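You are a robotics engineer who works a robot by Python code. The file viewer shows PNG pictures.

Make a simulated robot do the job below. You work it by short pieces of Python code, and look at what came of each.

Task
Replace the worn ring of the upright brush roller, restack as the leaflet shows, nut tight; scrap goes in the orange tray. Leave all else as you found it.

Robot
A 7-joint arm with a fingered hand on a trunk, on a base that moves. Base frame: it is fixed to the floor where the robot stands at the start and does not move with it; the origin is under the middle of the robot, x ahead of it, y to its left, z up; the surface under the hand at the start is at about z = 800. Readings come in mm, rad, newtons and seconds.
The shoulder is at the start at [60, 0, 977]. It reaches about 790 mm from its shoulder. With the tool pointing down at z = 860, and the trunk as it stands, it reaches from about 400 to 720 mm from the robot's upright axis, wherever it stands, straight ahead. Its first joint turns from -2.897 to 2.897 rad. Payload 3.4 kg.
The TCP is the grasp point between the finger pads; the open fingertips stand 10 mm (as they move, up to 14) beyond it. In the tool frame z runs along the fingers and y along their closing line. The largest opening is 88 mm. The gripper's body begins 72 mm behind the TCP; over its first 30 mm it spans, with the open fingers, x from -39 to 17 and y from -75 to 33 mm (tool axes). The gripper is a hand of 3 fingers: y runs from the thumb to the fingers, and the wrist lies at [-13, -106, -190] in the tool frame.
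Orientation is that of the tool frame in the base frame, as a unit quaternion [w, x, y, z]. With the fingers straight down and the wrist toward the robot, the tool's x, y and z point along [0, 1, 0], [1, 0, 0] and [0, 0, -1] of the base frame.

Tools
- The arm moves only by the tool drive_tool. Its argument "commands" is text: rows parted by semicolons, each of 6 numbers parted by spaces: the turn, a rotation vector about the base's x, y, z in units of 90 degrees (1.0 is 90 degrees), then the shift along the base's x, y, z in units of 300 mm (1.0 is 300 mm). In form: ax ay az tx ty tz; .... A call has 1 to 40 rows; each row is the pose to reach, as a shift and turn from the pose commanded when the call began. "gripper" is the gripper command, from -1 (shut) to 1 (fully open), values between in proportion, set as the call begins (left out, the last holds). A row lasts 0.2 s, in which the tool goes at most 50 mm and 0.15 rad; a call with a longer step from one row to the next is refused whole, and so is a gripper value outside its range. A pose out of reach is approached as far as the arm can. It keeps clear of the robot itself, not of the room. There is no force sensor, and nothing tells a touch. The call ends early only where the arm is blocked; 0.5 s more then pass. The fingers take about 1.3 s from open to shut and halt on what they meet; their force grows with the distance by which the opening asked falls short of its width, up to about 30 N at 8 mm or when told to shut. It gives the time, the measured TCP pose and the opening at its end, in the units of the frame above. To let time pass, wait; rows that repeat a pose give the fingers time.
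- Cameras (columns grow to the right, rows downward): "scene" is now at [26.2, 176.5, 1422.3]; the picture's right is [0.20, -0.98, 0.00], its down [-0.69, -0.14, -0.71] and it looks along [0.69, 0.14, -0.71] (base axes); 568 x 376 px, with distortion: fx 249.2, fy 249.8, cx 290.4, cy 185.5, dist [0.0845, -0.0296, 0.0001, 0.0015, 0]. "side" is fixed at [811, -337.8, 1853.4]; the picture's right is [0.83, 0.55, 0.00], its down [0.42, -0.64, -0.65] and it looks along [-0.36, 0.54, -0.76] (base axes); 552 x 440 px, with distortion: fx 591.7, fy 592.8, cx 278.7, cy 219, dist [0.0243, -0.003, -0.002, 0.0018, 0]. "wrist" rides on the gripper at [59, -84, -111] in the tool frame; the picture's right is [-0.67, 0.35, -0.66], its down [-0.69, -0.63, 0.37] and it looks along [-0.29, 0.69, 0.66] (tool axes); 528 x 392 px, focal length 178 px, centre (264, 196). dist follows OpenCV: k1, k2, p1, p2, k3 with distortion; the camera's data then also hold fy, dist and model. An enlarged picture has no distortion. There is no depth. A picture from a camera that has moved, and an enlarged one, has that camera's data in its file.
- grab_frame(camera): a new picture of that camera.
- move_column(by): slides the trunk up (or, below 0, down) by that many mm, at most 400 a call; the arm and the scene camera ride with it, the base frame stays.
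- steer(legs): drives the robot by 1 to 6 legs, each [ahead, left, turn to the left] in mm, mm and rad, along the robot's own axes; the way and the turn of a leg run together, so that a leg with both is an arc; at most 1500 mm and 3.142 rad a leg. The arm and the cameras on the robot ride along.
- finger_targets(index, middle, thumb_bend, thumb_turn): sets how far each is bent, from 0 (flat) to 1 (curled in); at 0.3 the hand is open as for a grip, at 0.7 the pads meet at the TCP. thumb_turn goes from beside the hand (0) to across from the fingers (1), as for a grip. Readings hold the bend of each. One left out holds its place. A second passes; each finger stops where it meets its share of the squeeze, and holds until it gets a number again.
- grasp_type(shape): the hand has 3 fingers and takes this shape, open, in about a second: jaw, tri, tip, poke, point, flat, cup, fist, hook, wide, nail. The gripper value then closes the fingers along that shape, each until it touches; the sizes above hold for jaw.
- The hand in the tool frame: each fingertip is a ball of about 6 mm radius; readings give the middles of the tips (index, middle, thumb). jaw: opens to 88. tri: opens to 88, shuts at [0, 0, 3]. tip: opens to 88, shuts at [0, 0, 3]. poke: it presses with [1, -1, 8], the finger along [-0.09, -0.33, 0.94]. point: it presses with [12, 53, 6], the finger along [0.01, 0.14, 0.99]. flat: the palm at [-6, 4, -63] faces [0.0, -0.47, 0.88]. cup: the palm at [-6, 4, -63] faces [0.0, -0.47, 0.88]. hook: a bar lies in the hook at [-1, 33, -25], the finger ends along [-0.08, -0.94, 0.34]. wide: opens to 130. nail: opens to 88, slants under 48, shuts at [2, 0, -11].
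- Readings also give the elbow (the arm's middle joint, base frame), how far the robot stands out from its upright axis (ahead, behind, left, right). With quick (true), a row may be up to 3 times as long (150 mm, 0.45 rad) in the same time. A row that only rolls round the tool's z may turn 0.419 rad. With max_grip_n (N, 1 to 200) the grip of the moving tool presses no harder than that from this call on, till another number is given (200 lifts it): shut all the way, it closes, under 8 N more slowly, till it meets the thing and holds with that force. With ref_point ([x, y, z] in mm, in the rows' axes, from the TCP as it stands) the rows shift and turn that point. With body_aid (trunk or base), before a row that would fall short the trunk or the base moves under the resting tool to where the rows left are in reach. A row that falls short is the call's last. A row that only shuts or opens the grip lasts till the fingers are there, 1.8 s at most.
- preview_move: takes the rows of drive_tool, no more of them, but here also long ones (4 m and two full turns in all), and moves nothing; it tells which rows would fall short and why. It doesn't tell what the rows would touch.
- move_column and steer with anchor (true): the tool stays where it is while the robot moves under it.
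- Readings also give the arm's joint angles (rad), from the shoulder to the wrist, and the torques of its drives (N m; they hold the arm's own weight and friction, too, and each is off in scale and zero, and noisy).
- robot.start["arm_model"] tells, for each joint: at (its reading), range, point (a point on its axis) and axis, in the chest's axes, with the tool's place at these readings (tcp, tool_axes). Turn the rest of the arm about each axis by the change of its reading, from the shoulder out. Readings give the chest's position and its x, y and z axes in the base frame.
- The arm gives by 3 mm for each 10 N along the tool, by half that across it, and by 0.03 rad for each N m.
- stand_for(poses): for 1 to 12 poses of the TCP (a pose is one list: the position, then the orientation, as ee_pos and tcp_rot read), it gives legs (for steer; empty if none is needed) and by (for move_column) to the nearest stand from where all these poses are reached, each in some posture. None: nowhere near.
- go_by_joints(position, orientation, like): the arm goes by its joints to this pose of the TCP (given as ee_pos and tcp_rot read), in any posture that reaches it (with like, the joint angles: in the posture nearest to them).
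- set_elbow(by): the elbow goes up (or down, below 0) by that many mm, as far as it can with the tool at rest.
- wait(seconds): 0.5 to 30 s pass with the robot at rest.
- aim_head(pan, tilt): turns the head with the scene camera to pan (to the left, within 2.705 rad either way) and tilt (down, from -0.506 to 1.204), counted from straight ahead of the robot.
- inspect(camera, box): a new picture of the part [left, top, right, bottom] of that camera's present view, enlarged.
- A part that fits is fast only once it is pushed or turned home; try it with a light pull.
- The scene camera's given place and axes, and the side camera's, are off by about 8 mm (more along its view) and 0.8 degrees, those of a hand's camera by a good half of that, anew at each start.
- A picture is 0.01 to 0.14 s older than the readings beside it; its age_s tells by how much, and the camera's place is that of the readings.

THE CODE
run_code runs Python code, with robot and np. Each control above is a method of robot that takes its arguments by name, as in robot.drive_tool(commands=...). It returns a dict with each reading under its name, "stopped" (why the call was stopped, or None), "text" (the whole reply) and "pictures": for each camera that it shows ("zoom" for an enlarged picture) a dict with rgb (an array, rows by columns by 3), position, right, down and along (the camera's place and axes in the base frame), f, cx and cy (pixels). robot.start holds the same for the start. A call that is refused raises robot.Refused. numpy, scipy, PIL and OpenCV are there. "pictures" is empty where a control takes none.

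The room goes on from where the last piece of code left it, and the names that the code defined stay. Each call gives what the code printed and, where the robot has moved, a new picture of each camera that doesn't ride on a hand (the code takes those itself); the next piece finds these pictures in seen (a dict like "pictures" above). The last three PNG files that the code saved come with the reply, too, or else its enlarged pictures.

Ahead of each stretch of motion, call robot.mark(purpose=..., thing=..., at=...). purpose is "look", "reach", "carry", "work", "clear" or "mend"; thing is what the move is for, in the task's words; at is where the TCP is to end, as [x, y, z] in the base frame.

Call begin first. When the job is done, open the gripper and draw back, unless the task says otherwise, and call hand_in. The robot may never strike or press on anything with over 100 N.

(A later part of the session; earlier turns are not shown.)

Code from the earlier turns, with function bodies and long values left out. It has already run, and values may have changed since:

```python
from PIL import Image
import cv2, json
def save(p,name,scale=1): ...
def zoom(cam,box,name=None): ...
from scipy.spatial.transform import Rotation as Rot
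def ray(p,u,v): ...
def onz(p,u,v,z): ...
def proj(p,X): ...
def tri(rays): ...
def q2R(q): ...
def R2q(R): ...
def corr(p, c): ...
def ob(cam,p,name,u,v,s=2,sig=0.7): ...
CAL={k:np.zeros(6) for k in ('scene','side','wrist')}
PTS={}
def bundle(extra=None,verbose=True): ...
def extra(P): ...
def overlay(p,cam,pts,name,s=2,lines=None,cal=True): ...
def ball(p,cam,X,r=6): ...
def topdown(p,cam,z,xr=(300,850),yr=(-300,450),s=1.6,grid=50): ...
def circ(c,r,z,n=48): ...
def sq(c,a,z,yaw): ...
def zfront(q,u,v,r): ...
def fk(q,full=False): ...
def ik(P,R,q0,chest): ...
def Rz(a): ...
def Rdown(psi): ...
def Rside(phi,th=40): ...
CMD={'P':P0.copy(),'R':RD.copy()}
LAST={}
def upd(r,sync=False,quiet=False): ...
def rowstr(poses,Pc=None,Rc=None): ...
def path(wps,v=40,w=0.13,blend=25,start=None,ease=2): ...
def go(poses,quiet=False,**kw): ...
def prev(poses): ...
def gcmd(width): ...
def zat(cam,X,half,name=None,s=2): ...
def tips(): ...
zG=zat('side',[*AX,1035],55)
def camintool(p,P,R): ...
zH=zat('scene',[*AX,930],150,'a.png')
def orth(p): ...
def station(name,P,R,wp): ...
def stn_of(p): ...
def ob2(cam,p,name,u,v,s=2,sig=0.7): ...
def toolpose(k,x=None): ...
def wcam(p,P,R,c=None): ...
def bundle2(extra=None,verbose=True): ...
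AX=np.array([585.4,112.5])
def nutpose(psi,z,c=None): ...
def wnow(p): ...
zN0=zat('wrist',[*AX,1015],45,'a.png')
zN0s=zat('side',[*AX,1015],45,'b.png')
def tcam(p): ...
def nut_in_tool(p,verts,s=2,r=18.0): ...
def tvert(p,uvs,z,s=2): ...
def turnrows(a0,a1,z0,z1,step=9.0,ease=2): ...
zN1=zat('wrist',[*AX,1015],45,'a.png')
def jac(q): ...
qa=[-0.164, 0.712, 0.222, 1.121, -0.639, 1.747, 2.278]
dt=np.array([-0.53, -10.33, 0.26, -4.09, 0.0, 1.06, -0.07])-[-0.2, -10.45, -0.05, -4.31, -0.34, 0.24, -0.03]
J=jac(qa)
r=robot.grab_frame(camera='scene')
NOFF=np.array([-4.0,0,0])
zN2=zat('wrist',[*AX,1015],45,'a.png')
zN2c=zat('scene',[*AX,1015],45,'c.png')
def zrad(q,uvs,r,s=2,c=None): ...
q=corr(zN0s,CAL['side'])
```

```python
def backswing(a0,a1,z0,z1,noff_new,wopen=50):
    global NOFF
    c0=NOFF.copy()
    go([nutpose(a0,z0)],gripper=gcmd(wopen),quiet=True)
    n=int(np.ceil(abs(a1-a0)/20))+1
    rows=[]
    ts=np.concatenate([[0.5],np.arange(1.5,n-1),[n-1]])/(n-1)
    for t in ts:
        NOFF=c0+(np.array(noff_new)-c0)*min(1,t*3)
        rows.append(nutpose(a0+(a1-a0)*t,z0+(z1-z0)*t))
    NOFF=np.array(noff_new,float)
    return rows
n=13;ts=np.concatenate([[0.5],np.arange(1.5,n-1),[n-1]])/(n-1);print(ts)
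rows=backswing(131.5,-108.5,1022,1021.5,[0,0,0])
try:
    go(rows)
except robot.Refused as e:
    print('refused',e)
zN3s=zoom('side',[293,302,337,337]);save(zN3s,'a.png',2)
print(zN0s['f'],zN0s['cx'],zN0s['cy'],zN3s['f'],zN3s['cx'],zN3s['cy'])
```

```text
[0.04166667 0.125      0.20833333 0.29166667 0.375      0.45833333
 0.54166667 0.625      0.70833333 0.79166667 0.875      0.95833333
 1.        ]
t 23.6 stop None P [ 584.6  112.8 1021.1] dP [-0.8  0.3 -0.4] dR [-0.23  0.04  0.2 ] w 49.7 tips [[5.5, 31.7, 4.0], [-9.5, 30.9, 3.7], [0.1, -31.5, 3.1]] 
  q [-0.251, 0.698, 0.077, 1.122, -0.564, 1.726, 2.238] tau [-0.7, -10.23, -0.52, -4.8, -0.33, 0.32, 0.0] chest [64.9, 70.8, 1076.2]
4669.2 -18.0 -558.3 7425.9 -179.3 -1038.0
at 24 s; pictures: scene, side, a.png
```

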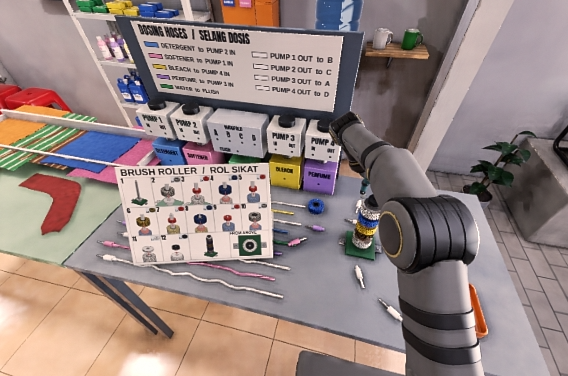

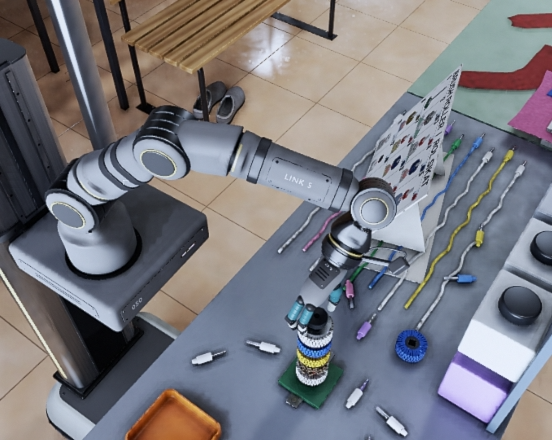

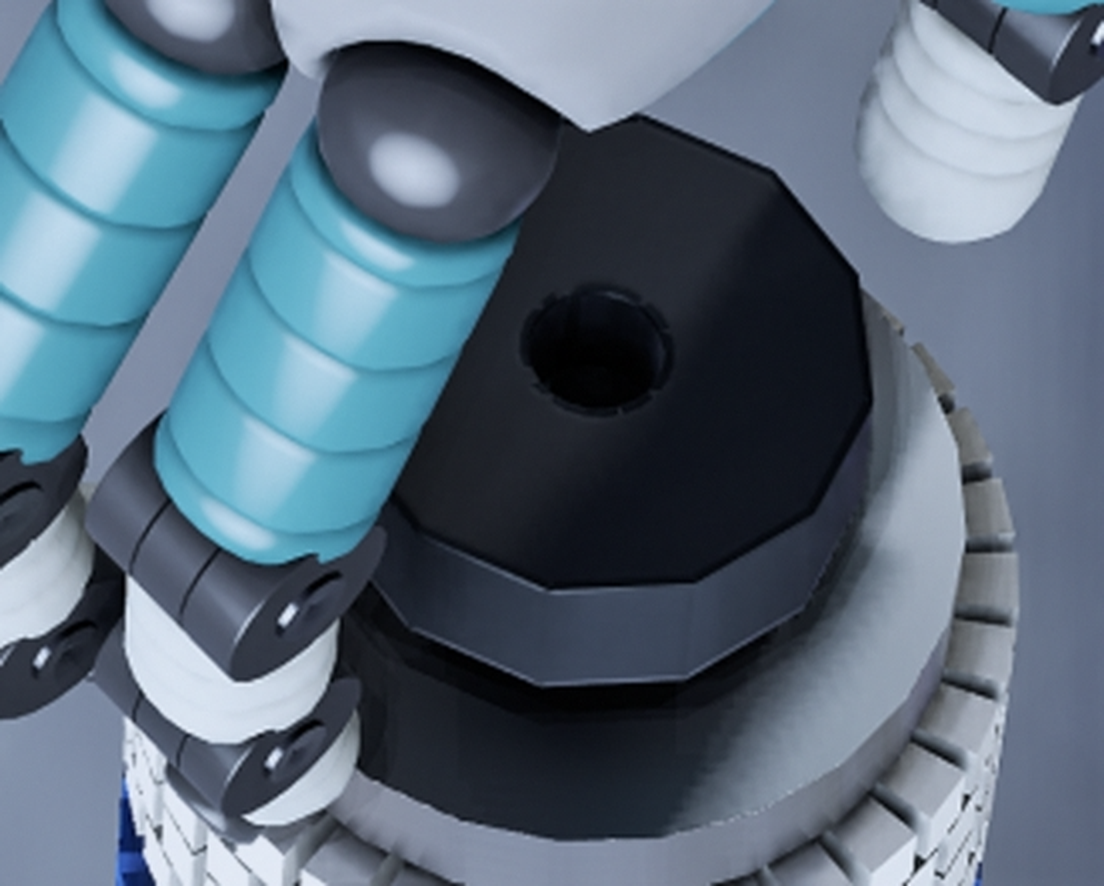

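```python
q=corr(zN3s,CAL['side'])
print('top',zrad(q,[(548,590),(697,583),(417,530),(817,512)],18),'bot',zrad(q,[(543,686),(688,680)],18),'washer',zrad(q,[(600,840)],25))
def zaxis(q,u,v,s=2):
    o,d=ray(q,u/s,v/s);X,e=tri([(o,d),(np.array([*PTS['nut'][:2],0]),np.array([0,0,1.]))]);return X[2].round(2),round(e[0]*2,2)
print(zaxis(q,597,350),zaxis(corr(zN0s,CAL['side']),567,414),zaxis(corr(zG,CAL['side']),556,500))
```

```text
top [(1024.0, -69), (1023.9, -38), (1024.3, -98), (1023.7, -8)] bot [(1012.0, -68), (1011.7, -38)] washer [(1005.3, -56)]
(np.float64(1023.87), 0.06) (np.float64(1022.91), 0.32) (np.float64(1023.33), 0.06)
at 24 s; pictures: none, as the robot has not moved
```

```python
go([nutpose(-108.5,1021.5)],gripper=-1,max_grip_n=15)
go(turnrows(-108.5,131.5,1021.5,1024.5,step=12))
zN4=zat('wrist',[*AX,1015],45,'a.png');zN4c=zat('scene',[*AX,1015],35,'c.png')
```

```text
t 25.5 stop None P [ 584.5  112.8 1021. ] dP [-0.9  0.3 -0.5] dR [-0.21  0.15  0.31] w 27.0 tips [[5.1, 18.5, 3.6], [-8.3, 18.9, 2.9], [-0.1, -20.9, 2.3]] 
  q [-0.251, 0.698, 0.079, 1.122, -0.564, 1.726, 2.236] tau [-0.35, -10.7, -0.37, -4.94, -0.44, 0.25, -0.04] chest [64.8, 70.7, 1076.2]
t 30.4 stop None P [ 585.8  112.9 1022.4] dP [ 0.4  0.4 -2.1] dR [ 0.11  0.04 -0.03] w 25.2 tips [[5.7, 19.7, 4.1], [-10.4, 19.0, 3.1], [-0.8, -20.2, 1.9]] 
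  q [0.323, 1.004, 0.719, 0.742, -0.033, 1.885, -2.079] tau [0.31, -11.65, 1.39, -4.27, -0.11, 0.75, -0.02] chest [66.4, 70.2, 1075.6]
at 30 s; pictures: scene, side, a.png, c.png
```

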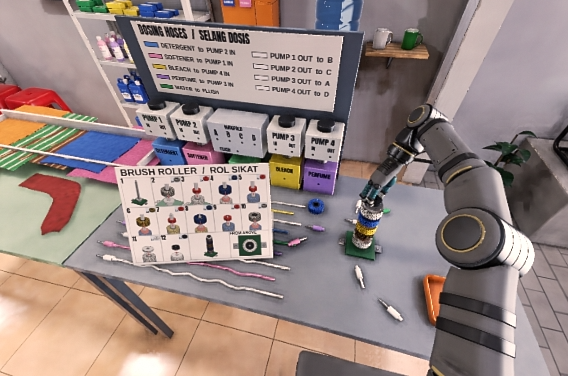

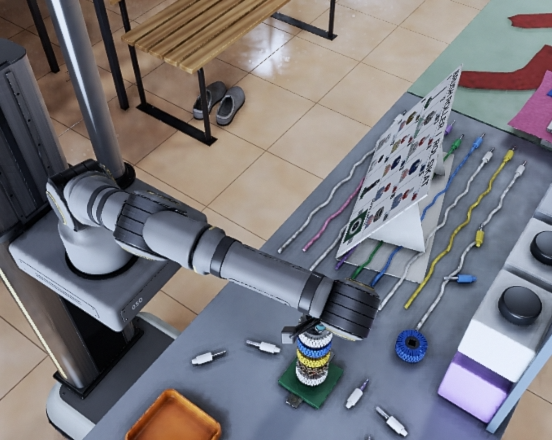

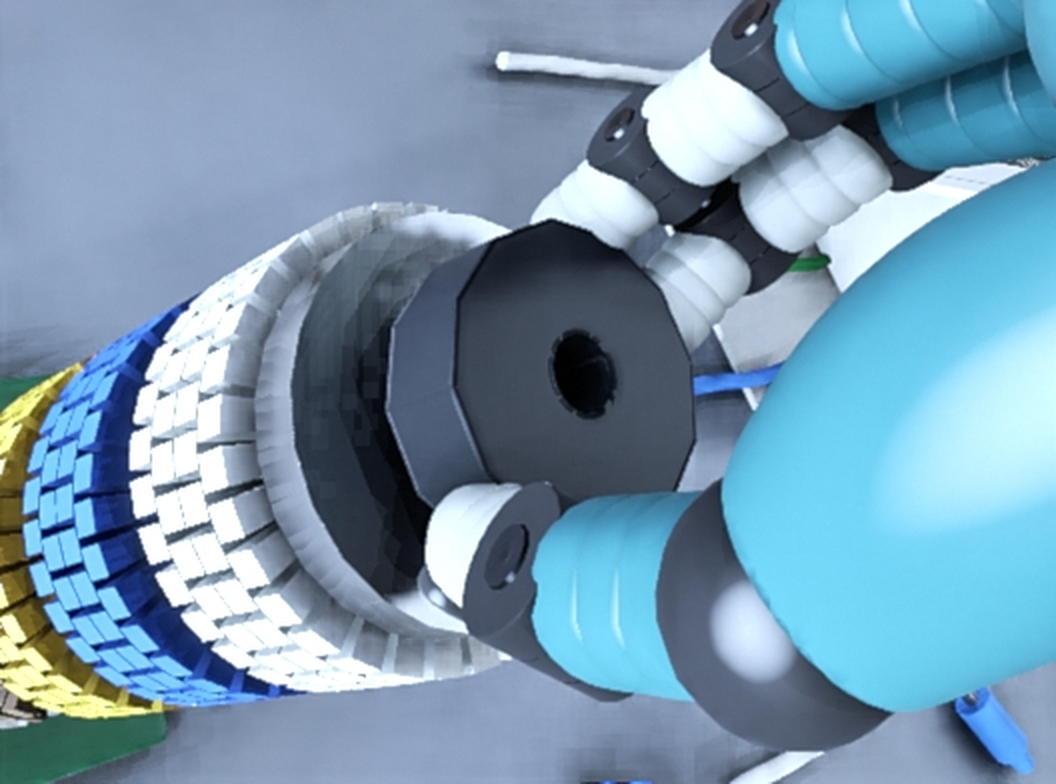

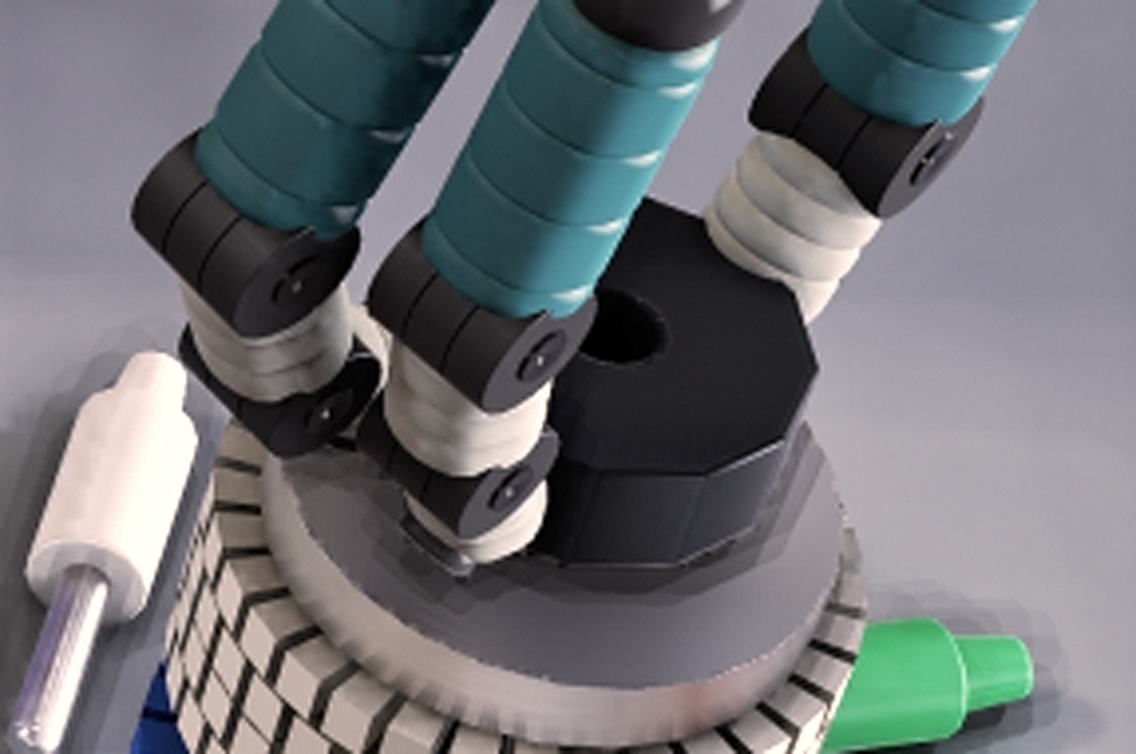

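```python
q=corr(zN4c,CAL['scene2'])
print('top',zrad(q,[(704,474),(598,470),(785,440)],18),'bot',zrad(q,[(680,565),(575,561)],18),'washer',zrad(q,[(600,688),(585,745)],25),zaxis(q,617,326))
print(nut_in_tool(zN4,[(494,241),(459,298),(454,385),(486,469),(554,220),(615,245),(665,298),(692,370),(694,444)]),onz(tcam(zN4),584/2,374/2,-4))
```

```text
top [(1024.4, -157), (1024.6, 174), (1024.1, -127)] bot [(1012.1, -154), (1012.7, 176)] washer [(1004.3, -174), (996.5, -173)] (np.float64(1024.61), 0.47)
(array([-1.5,  2.2, -0.3]), array([ 0.1 ,  0.02, -0.  , -0.1 ,  0.09, -0.26,  0.06, -0.  ,  0.08,
        0.03, -0.02]), array([ 16.5, -11.8, -42.1, -71.3,  48.3,  79.3, 110.1, 139.7, 168.4])) [ 0.50661484 -0.33532449 -4.        ]
at 30 s; pictures: none, as the robot has not moved
```

```python
def stroke_off(zg,pull=3.5):
    go(backswing(131.5,-108.5,CMD['P'][2],zg,[-0.5,0,0],wopen=48),quiet=True)
    go([nutpose(-108.5,zg)],gripper=-1,max_grip_n=15)
    go(turnrows(-108.5,131.5,zg,zg+pull,step=14))
    a=zat('wrist',[*AX,1015],45,'a.png');c=zoom('scene',[355,192,391,216]);save(c,'c.png',2)
    return a,c
zN5,zN5c=stroke_off(1022.2)
```

```text
t 37.0 stop None P [ 585.7  111.3 1020.8] dP [-0.2 -1.  -1.4] dR [-0.13 -0.09  0.08] w 27.1 tips [[5.6, 19.5, 2.8], [-9.5, 17.7, 3.2], [0.5, -22.1, 2.4]] 
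  q [-0.405, 0.703, -0.182, 1.122, -0.422, 1.682, 2.164] tau [-0.05, -10.83, -1.49, -3.88, -0.44, 0.5, -0.01] chest [64.7, 71.8, 1077.5]
t 41.6 stop None P [ 584.6  112.5 1023.5] dP [-0.4  0.3 -2.2] dR [0.   0.   0.08] w 25.8 tips [[5.6, 19.5, 2.8], [-10.2, 17.8, 3.9], [-0.5, -21.2, 1.8]] 
  q [0.222, 0.942, 0.421, 0.75, 0.187, 1.888, -2.171] tau [0.42, -13.76, 0.97, -5.93, 0.12, 0.95, -0.01] chest [66.6, 70.4, 1076.8]
at 42 s; pictures: scene, side, a.png, c.png
```

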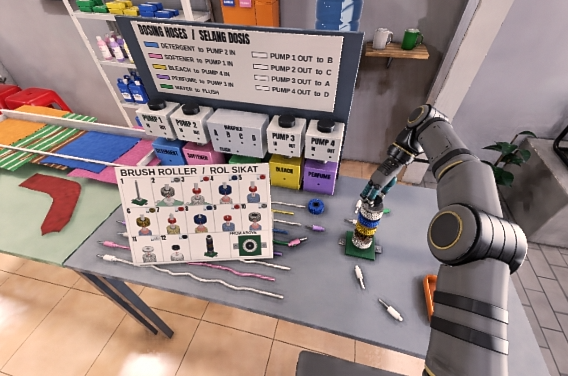

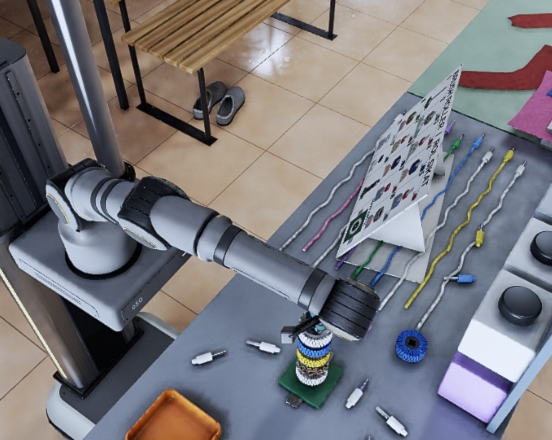

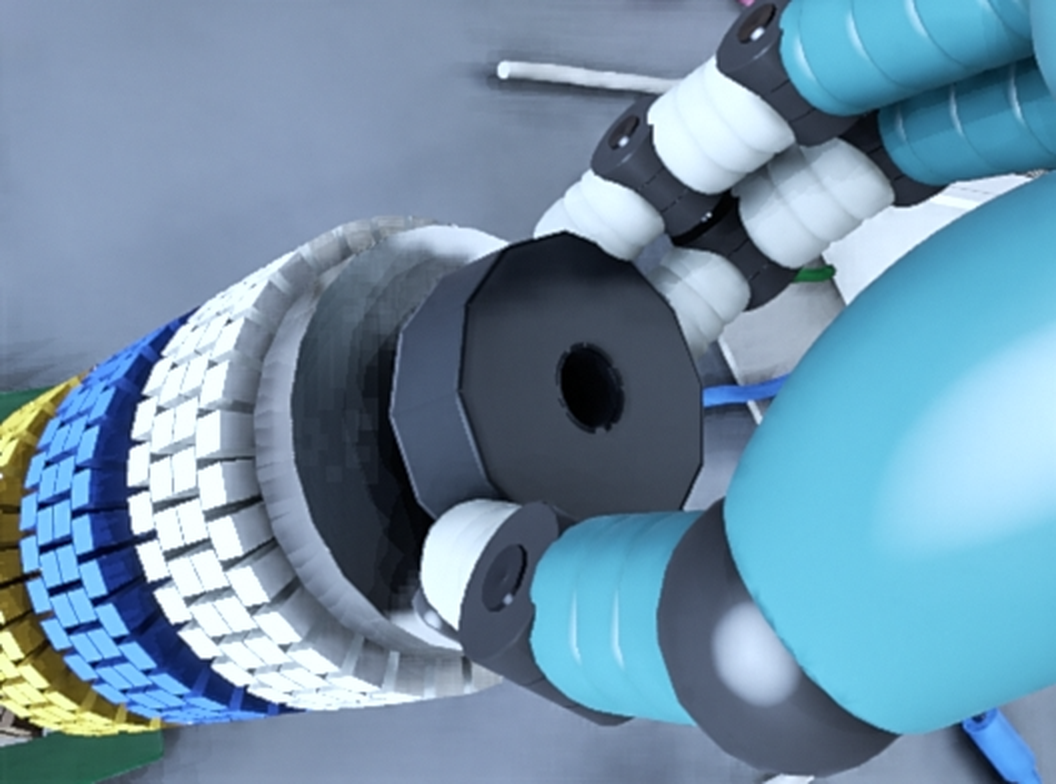

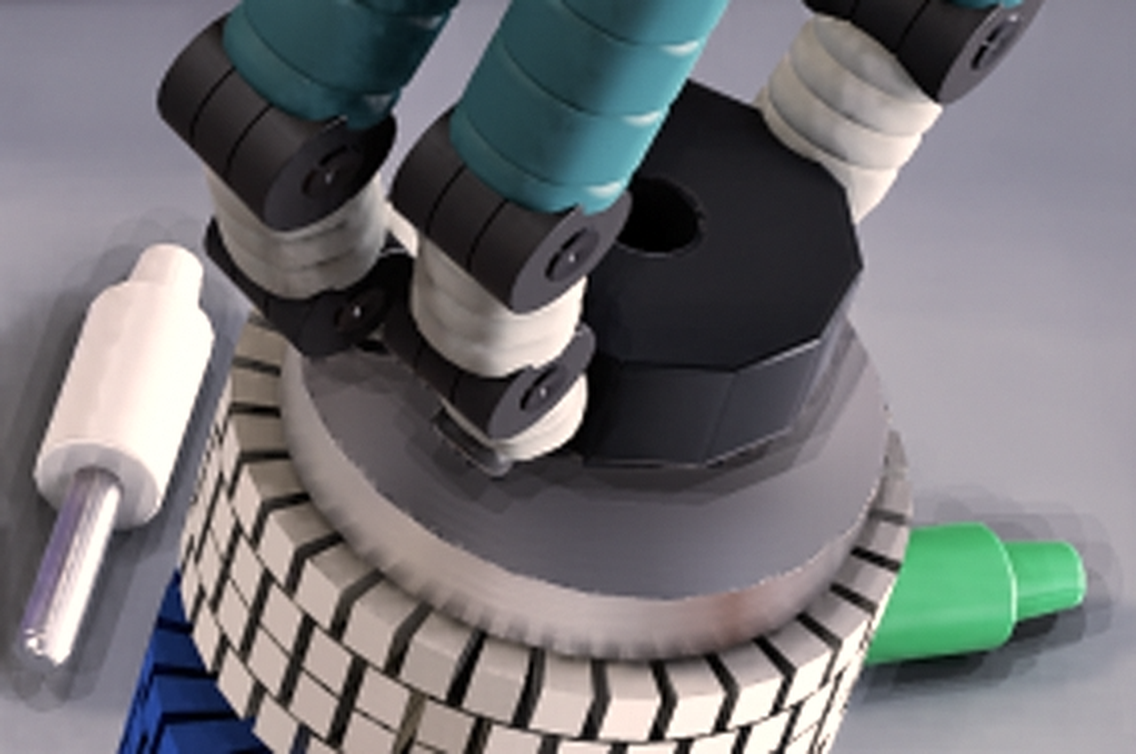

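```python
q=corr(zN5c,CAL['scene2'])
print('top',zrad(q,[(735,372),(625,364),(825,338)],18),'bot',zrad(q,[(708,463),(603,462)],18),'washer',zrad(q,[(640,599),(625,657)],25),zaxis(q,655,215))
print(nut_in_tool(zN5,[(502,252),(466,307),(459,392),(487,478),(563,232),(673,314),(700,388),(701,461)]))
```

```text
top [(1025.1, -159), (1025.3, 172), (1024.7, -128)] bot [(1013.4, -157), (1013.1, 174)] washer [(1004.3, -173), (996.6, -172)] (np.float64(1025.44), 0.61)
(array([-2.2,  2.3, -0.5]), array([ 0.02, -0.02, -0.07,  0.03,  0.08, -0.09, -0.03,  0.07,  0.02,
        0.01]), array([ 17.8, -10.1, -39.8, -68.7,  49.8, 111.3, 141.4, 169.5]))
at 42 s; pictures: none, as the robot has not moved
```

```python
def enh(p,box,g=0.45,s=6):
    a=np.asarray(p['rgb'])[box[1]:box[3],box[0]:box[2]].astype(float)/255
    return cv2.resize((a**g*255).astype(np.uint8),None,fx=s,fy=s,interpolation=cv2.INTER_CUBIC)
Image.fromarray(enh(zN3s,[230,110,370,240],0.35)).save('a.png')
Image.fromarray(enh(zN5,[130,110,360,290],0.45,4)).save('b.png')
p=zoom('scene',[150,235,200,268]);save(p,'c.png',2)
```

```text
at 42 s; pictures: a.png, b.png, c.png
```

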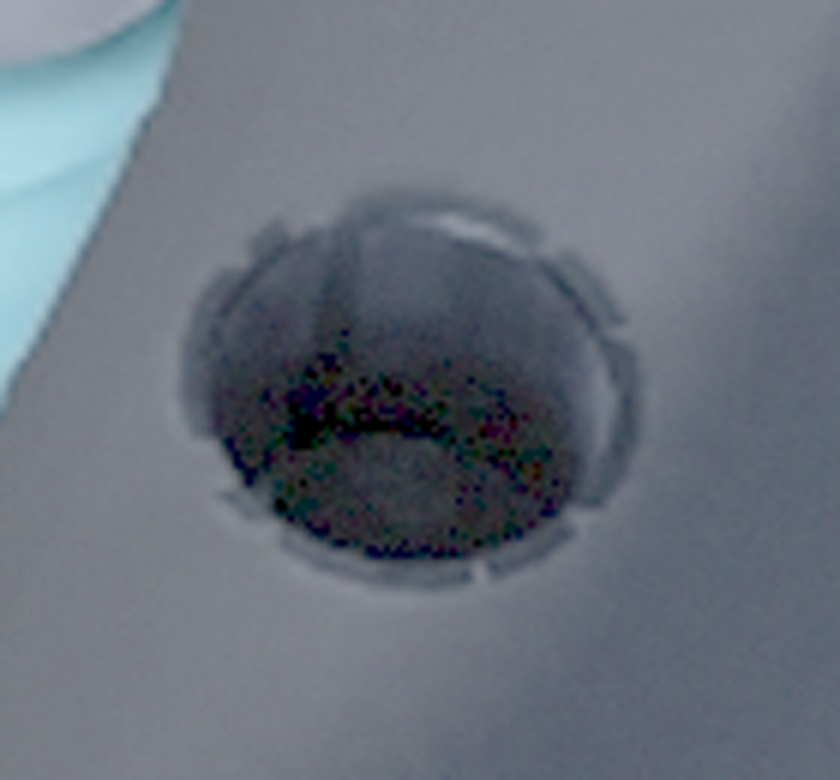

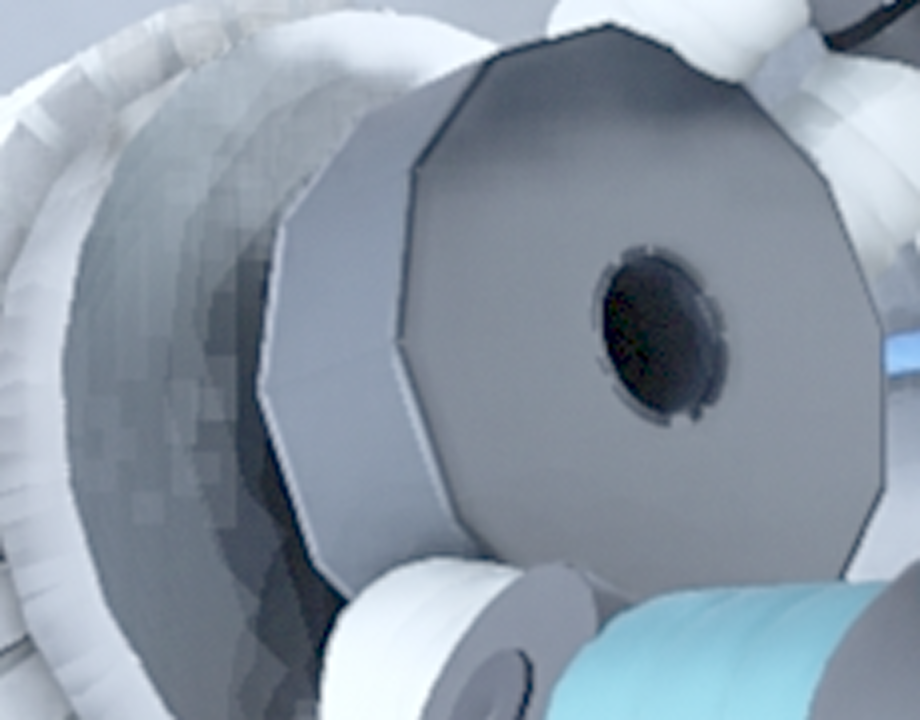

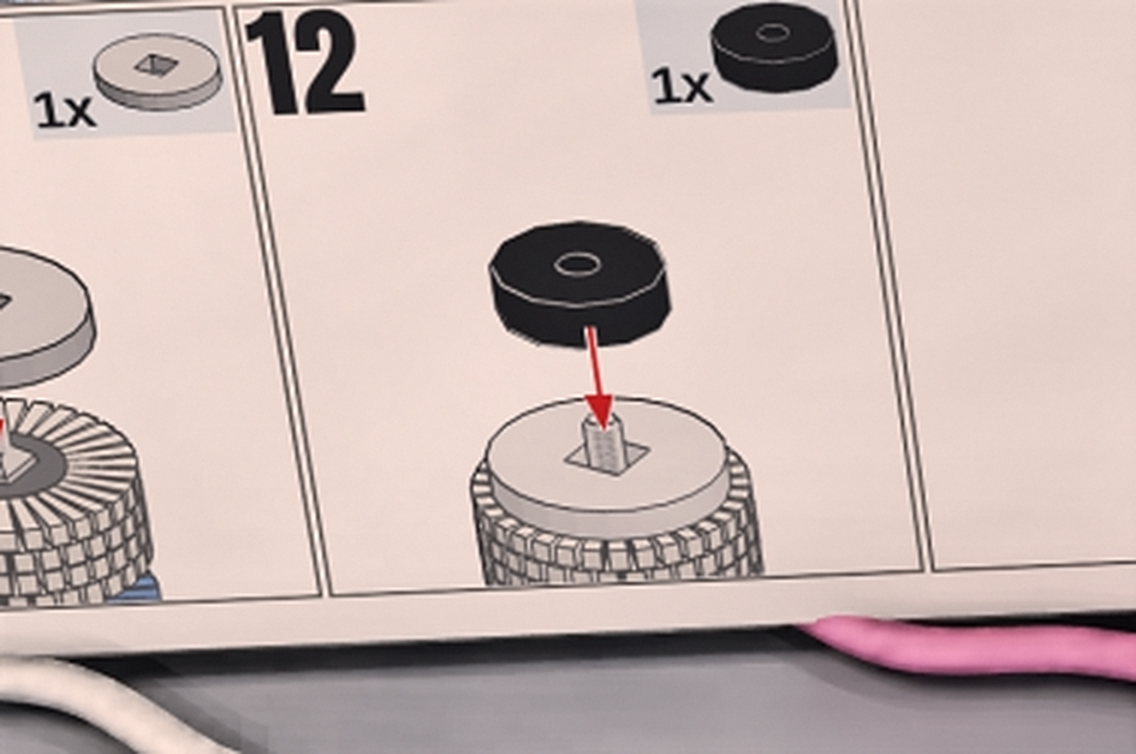

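```python
zN6,zN6c=stroke_off(1022.8)
```

```text
t 47.8 stop None P [ 585.3  112.4 1021.9] dP [-0.6  0.1 -0.9] dR [ 0.11 -0.02  0.08] w 29.8 tips [[5.8, 19.6, 2.7], [-9.1, 19.4, 2.4], [-0.1, -21.9, 1.9]] 
  q [-0.565, 0.737, -0.464, 1.124, -0.257, 1.651, 2.072] tau [-0.37, -10.18, -2.14, -4.34, -0.46, 0.3, -0.01] chest [65.4, 69.8, 1076.9]
t 52.4 stop None P [ 583.5  110.8 1024.2] dP [-1.5 -1.4 -2.1] dR [-0.11 -0.04  0.19] w 25.8 tips [[4.9, 19.1, 2.7], [-8.6, 18.8, 4.4], [-0.4, -19.9, 2.4]] 
  q [0.134, 0.922, 0.202, 0.749, 0.333, 1.902, -2.231] tau [-0.41, -13.45, 0.82, -6.67, 0.65, -0.53, -0.23] chest [64.9, 69.4, 1076.8]
at 52 s; pictures: scene, side, a.png, c.png
```

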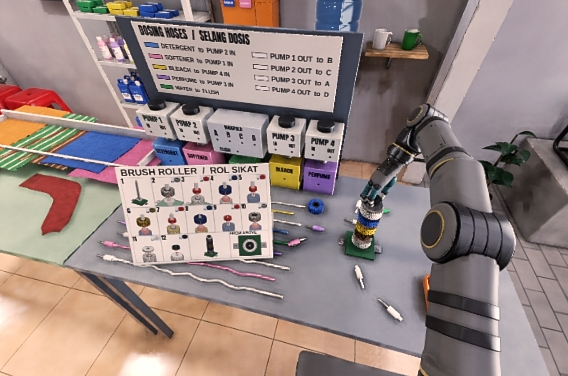

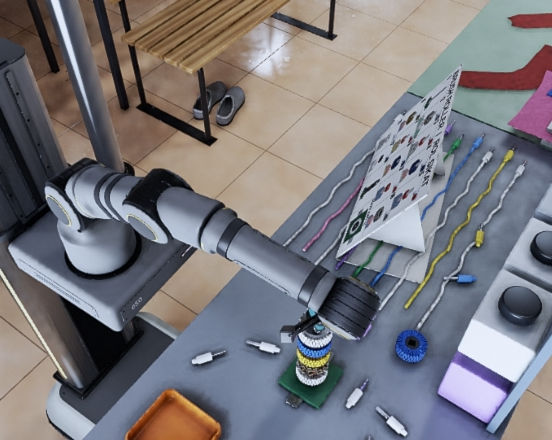

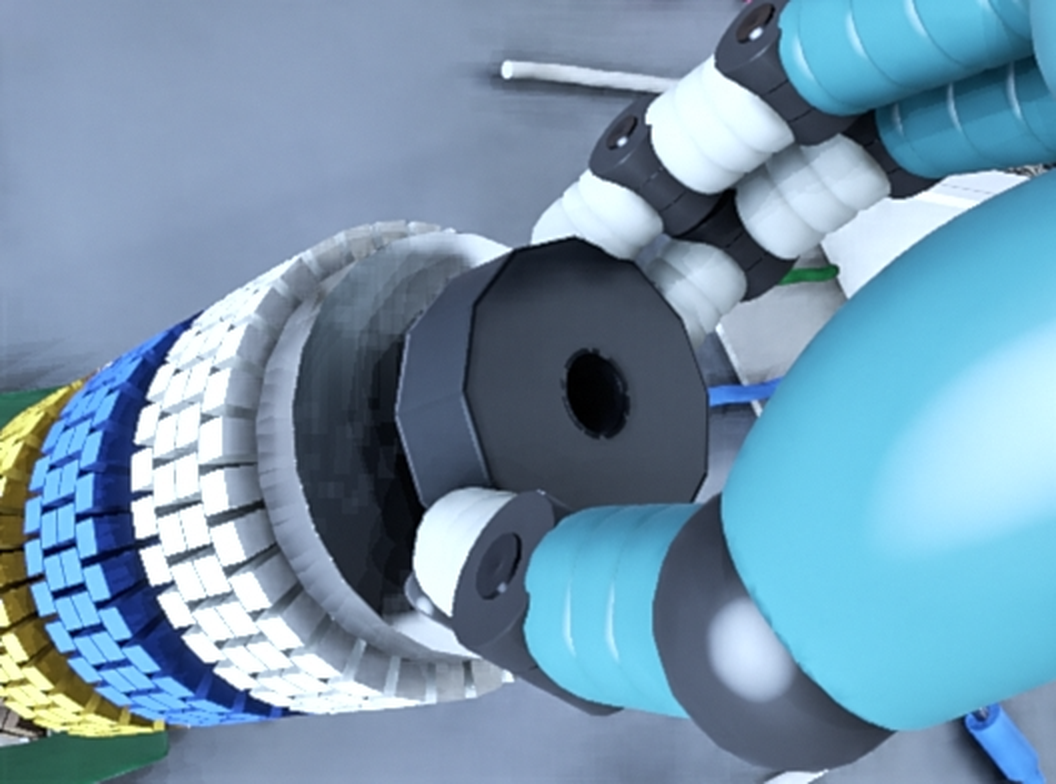

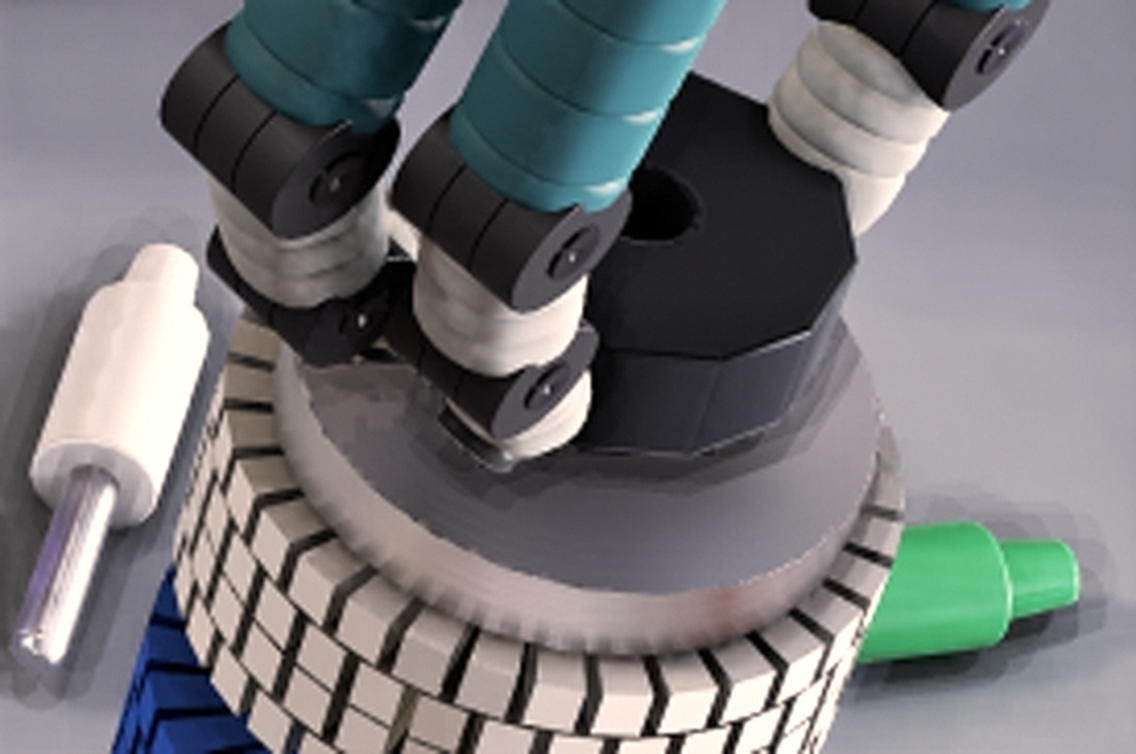

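```python
zN7,zN7c=stroke_off(1023.5);print(LAST['elbow'])
```

```text
t 58.5 stop None P [ 585.   112.2 1021.9] dP [-0.9 -0.1 -1.6] dR [ 0.11 -0.02  0.08] w 27.6 tips [[4.3, 18.4, 3.9], [-10.0, 19.0, 3.6], [-0.1, -21.3, 1.8]] 
  q [-0.668, 0.782, -0.656, 1.122, -0.138, 1.639, 2.004] tau [-0.82, -9.98, -2.62, -4.88, -0.38, -0.01, -0.03] chest [65.3, 69.7, 1076.9]
t 63.0 stop None P [ 584.9  112.9 1023.2] dP [-0.1  0.7 -3.8] dR [ 0.3  -0.13 -0.03] w 24.4 tips [[6.0, 20.3, 4.6], [-9.6, 17.6, 3.6], [0.3, -20.9, 1.7]] 
  q [0.063, 0.916, 0.023, 0.744, 0.464, 1.925, -2.278] tau [1.34, -13.72, -0.99, -6.09, -0.37, 0.51, -0.03] chest [65.6, 71.2, 1076.7]
[351.0, 55.8, 1209.6]
at 63 s; pictures: scene, side, a.png, c.png
```

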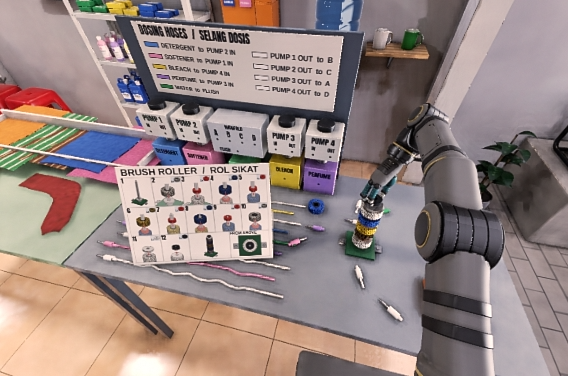

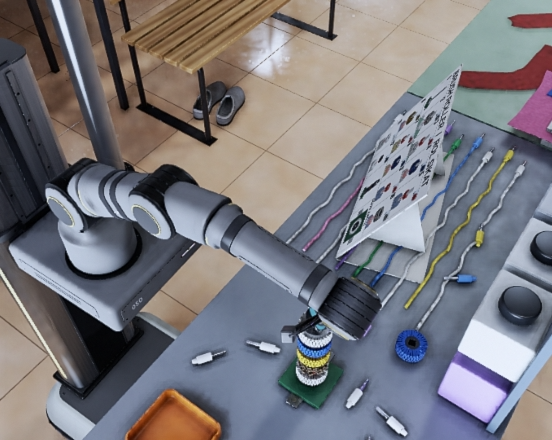

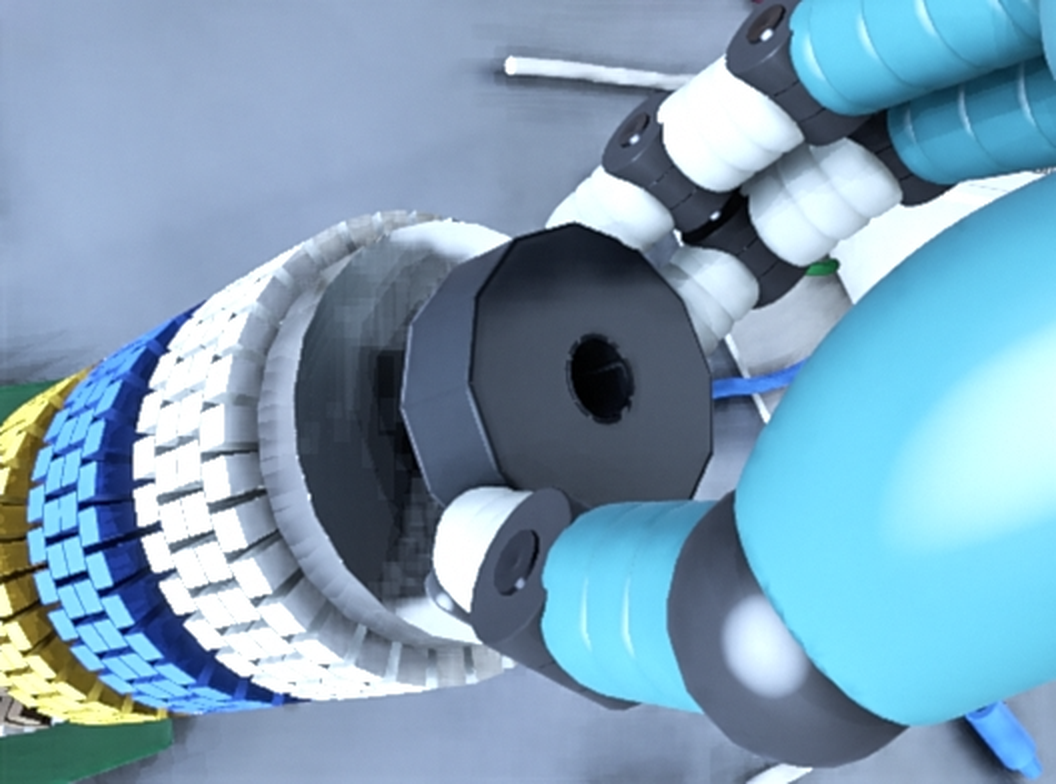

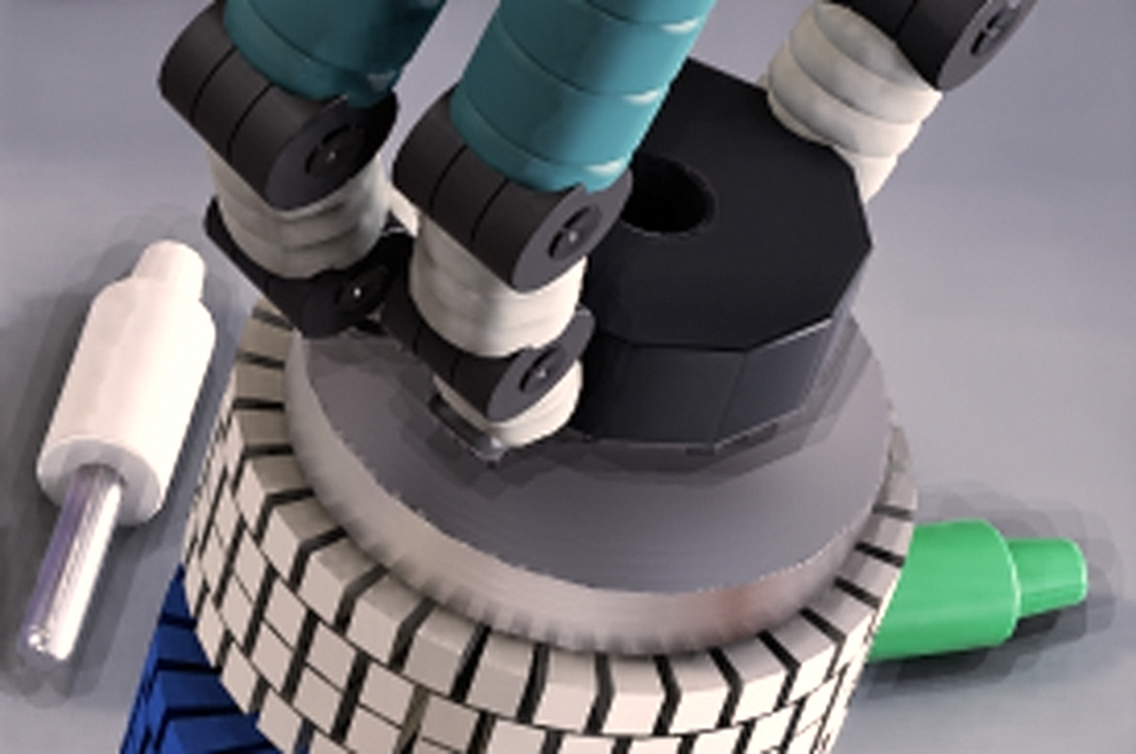

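```python
zN8,zN8c=stroke_off(1024.5);print(LAST['elbow'])
```

```text
t 69.6 stop None P [ 584.6  113.3 1022.9] dP [-1.3  1.  -1.6] dR [0.02 0.11 0.31] w 27.1 tips [[4.9, 18.8, 2.6], [-9.6, 18.4, 2.8], [-1.2, -21.2, 2.4]] 
  q [-0.677, 0.787, -0.675, 1.115, -0.124, 1.644, 1.99] tau [-0.05, -10.4, -3.06, -4.07, -0.64, 0.21, 0.01] chest [65.5, 70.6, 1077.3]
t 74.2 stop None P [ 585.4  112.9 1025.6] dP [ 0.4  0.7 -2.4] dR [-0.15  0.07  0.19] w 26.0 tips [[5.2, 20.5, 3.0], [-9.6, 18.4, 2.8], [-1.2, -21.2, 2.4]] 
  q [0.051, 0.918, -0.002, 0.737, 0.476, 1.936, -2.281] tau [0.3, -13.35, -0.49, -5.62, 0.11, 0.97, -0.02] chest [66.8, 69.6, 1076.1]
[354.8, 53.8, 1208.1]
at 74 s; pictures: scene, side, a.png, c.png
```

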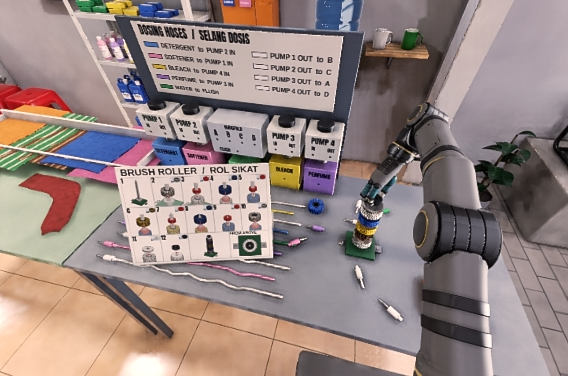

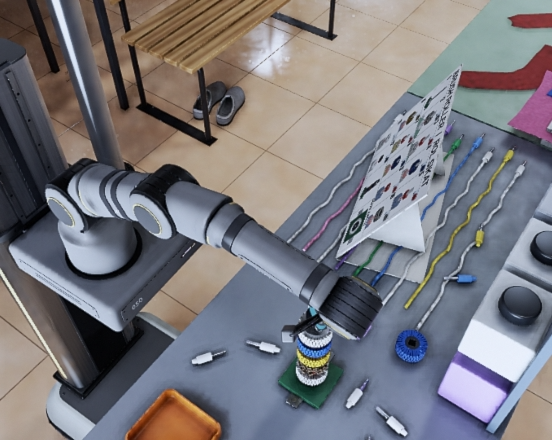

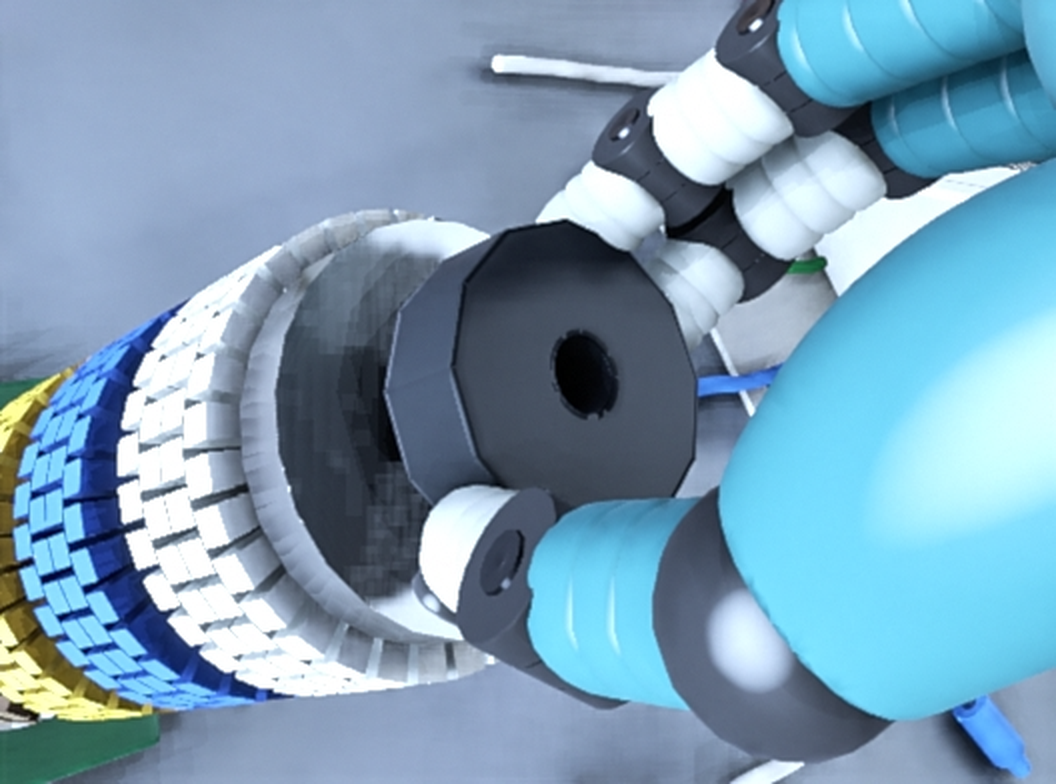

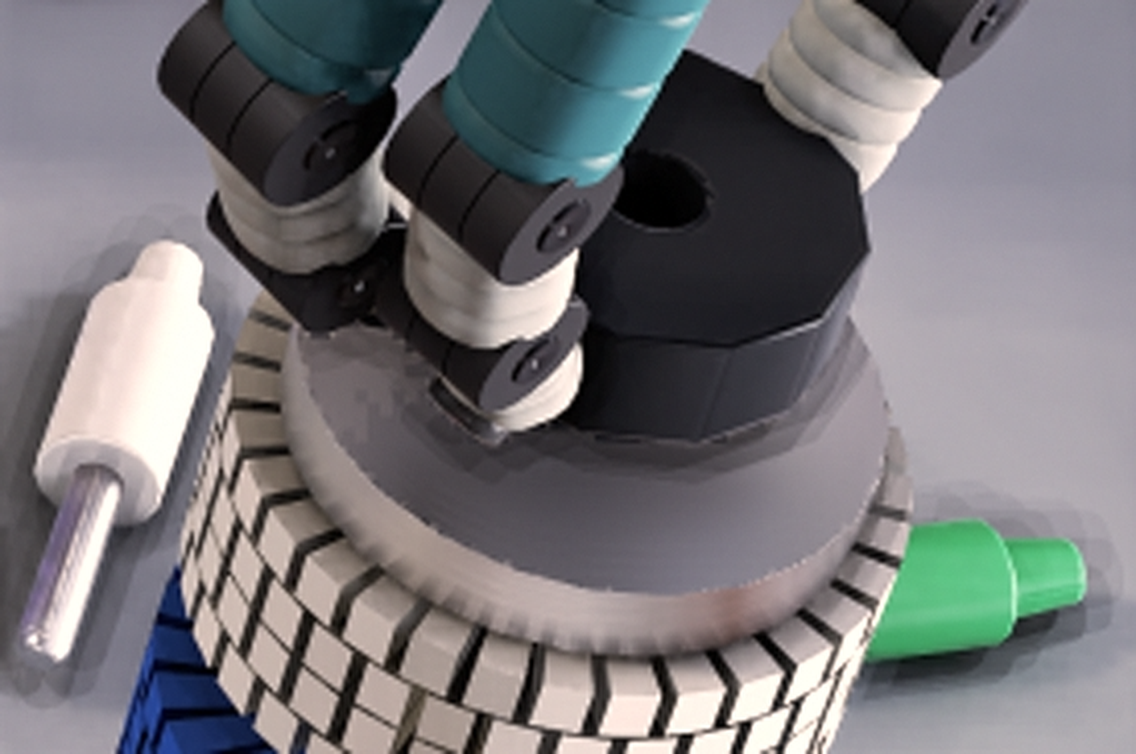

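```python
zN9,zN9c=stroke_off(1025.3)
```

```text
t 80.3 stop None P [ 585.4  112.8 1024. ] dP [-0.5  0.5 -1.3] dR [0.13 0.09 0.31] w 29.2 tips [[5.8, 20.0, 3.0], [-10.5, 18.7, 2.4], [-0.1, -21.3, 1.7]] 
  q [-0.705, 0.806, -0.735, 1.115, -0.086, 1.642, 1.967] tau [-0.42, -9.76, -2.72, -4.06, -0.42, 0.21, -0.03] chest [65.7, 71.0, 1077.5]
t 84.9 stop None P [ 584.7  110.8 1028.5] dP [-0.3 -1.4 -0.3] dR [ 0.11  0.04 -0.03] w 26.0 tips [[5.8, 19.4, 3.4], [-9.7, 18.5, 3.3], [-0.3, -19.7, 2.2]] 
  q [0.038, 0.918, -0.035, 0.73, 0.501, 1.944, -2.286] tau [-0.16, -11.42, -0.56, -4.87, 0.15, 0.18, -0.08] chest [65.2, 70.4, 1075.9]
at 85 s; pictures: scene, side, a.png, c.png
```

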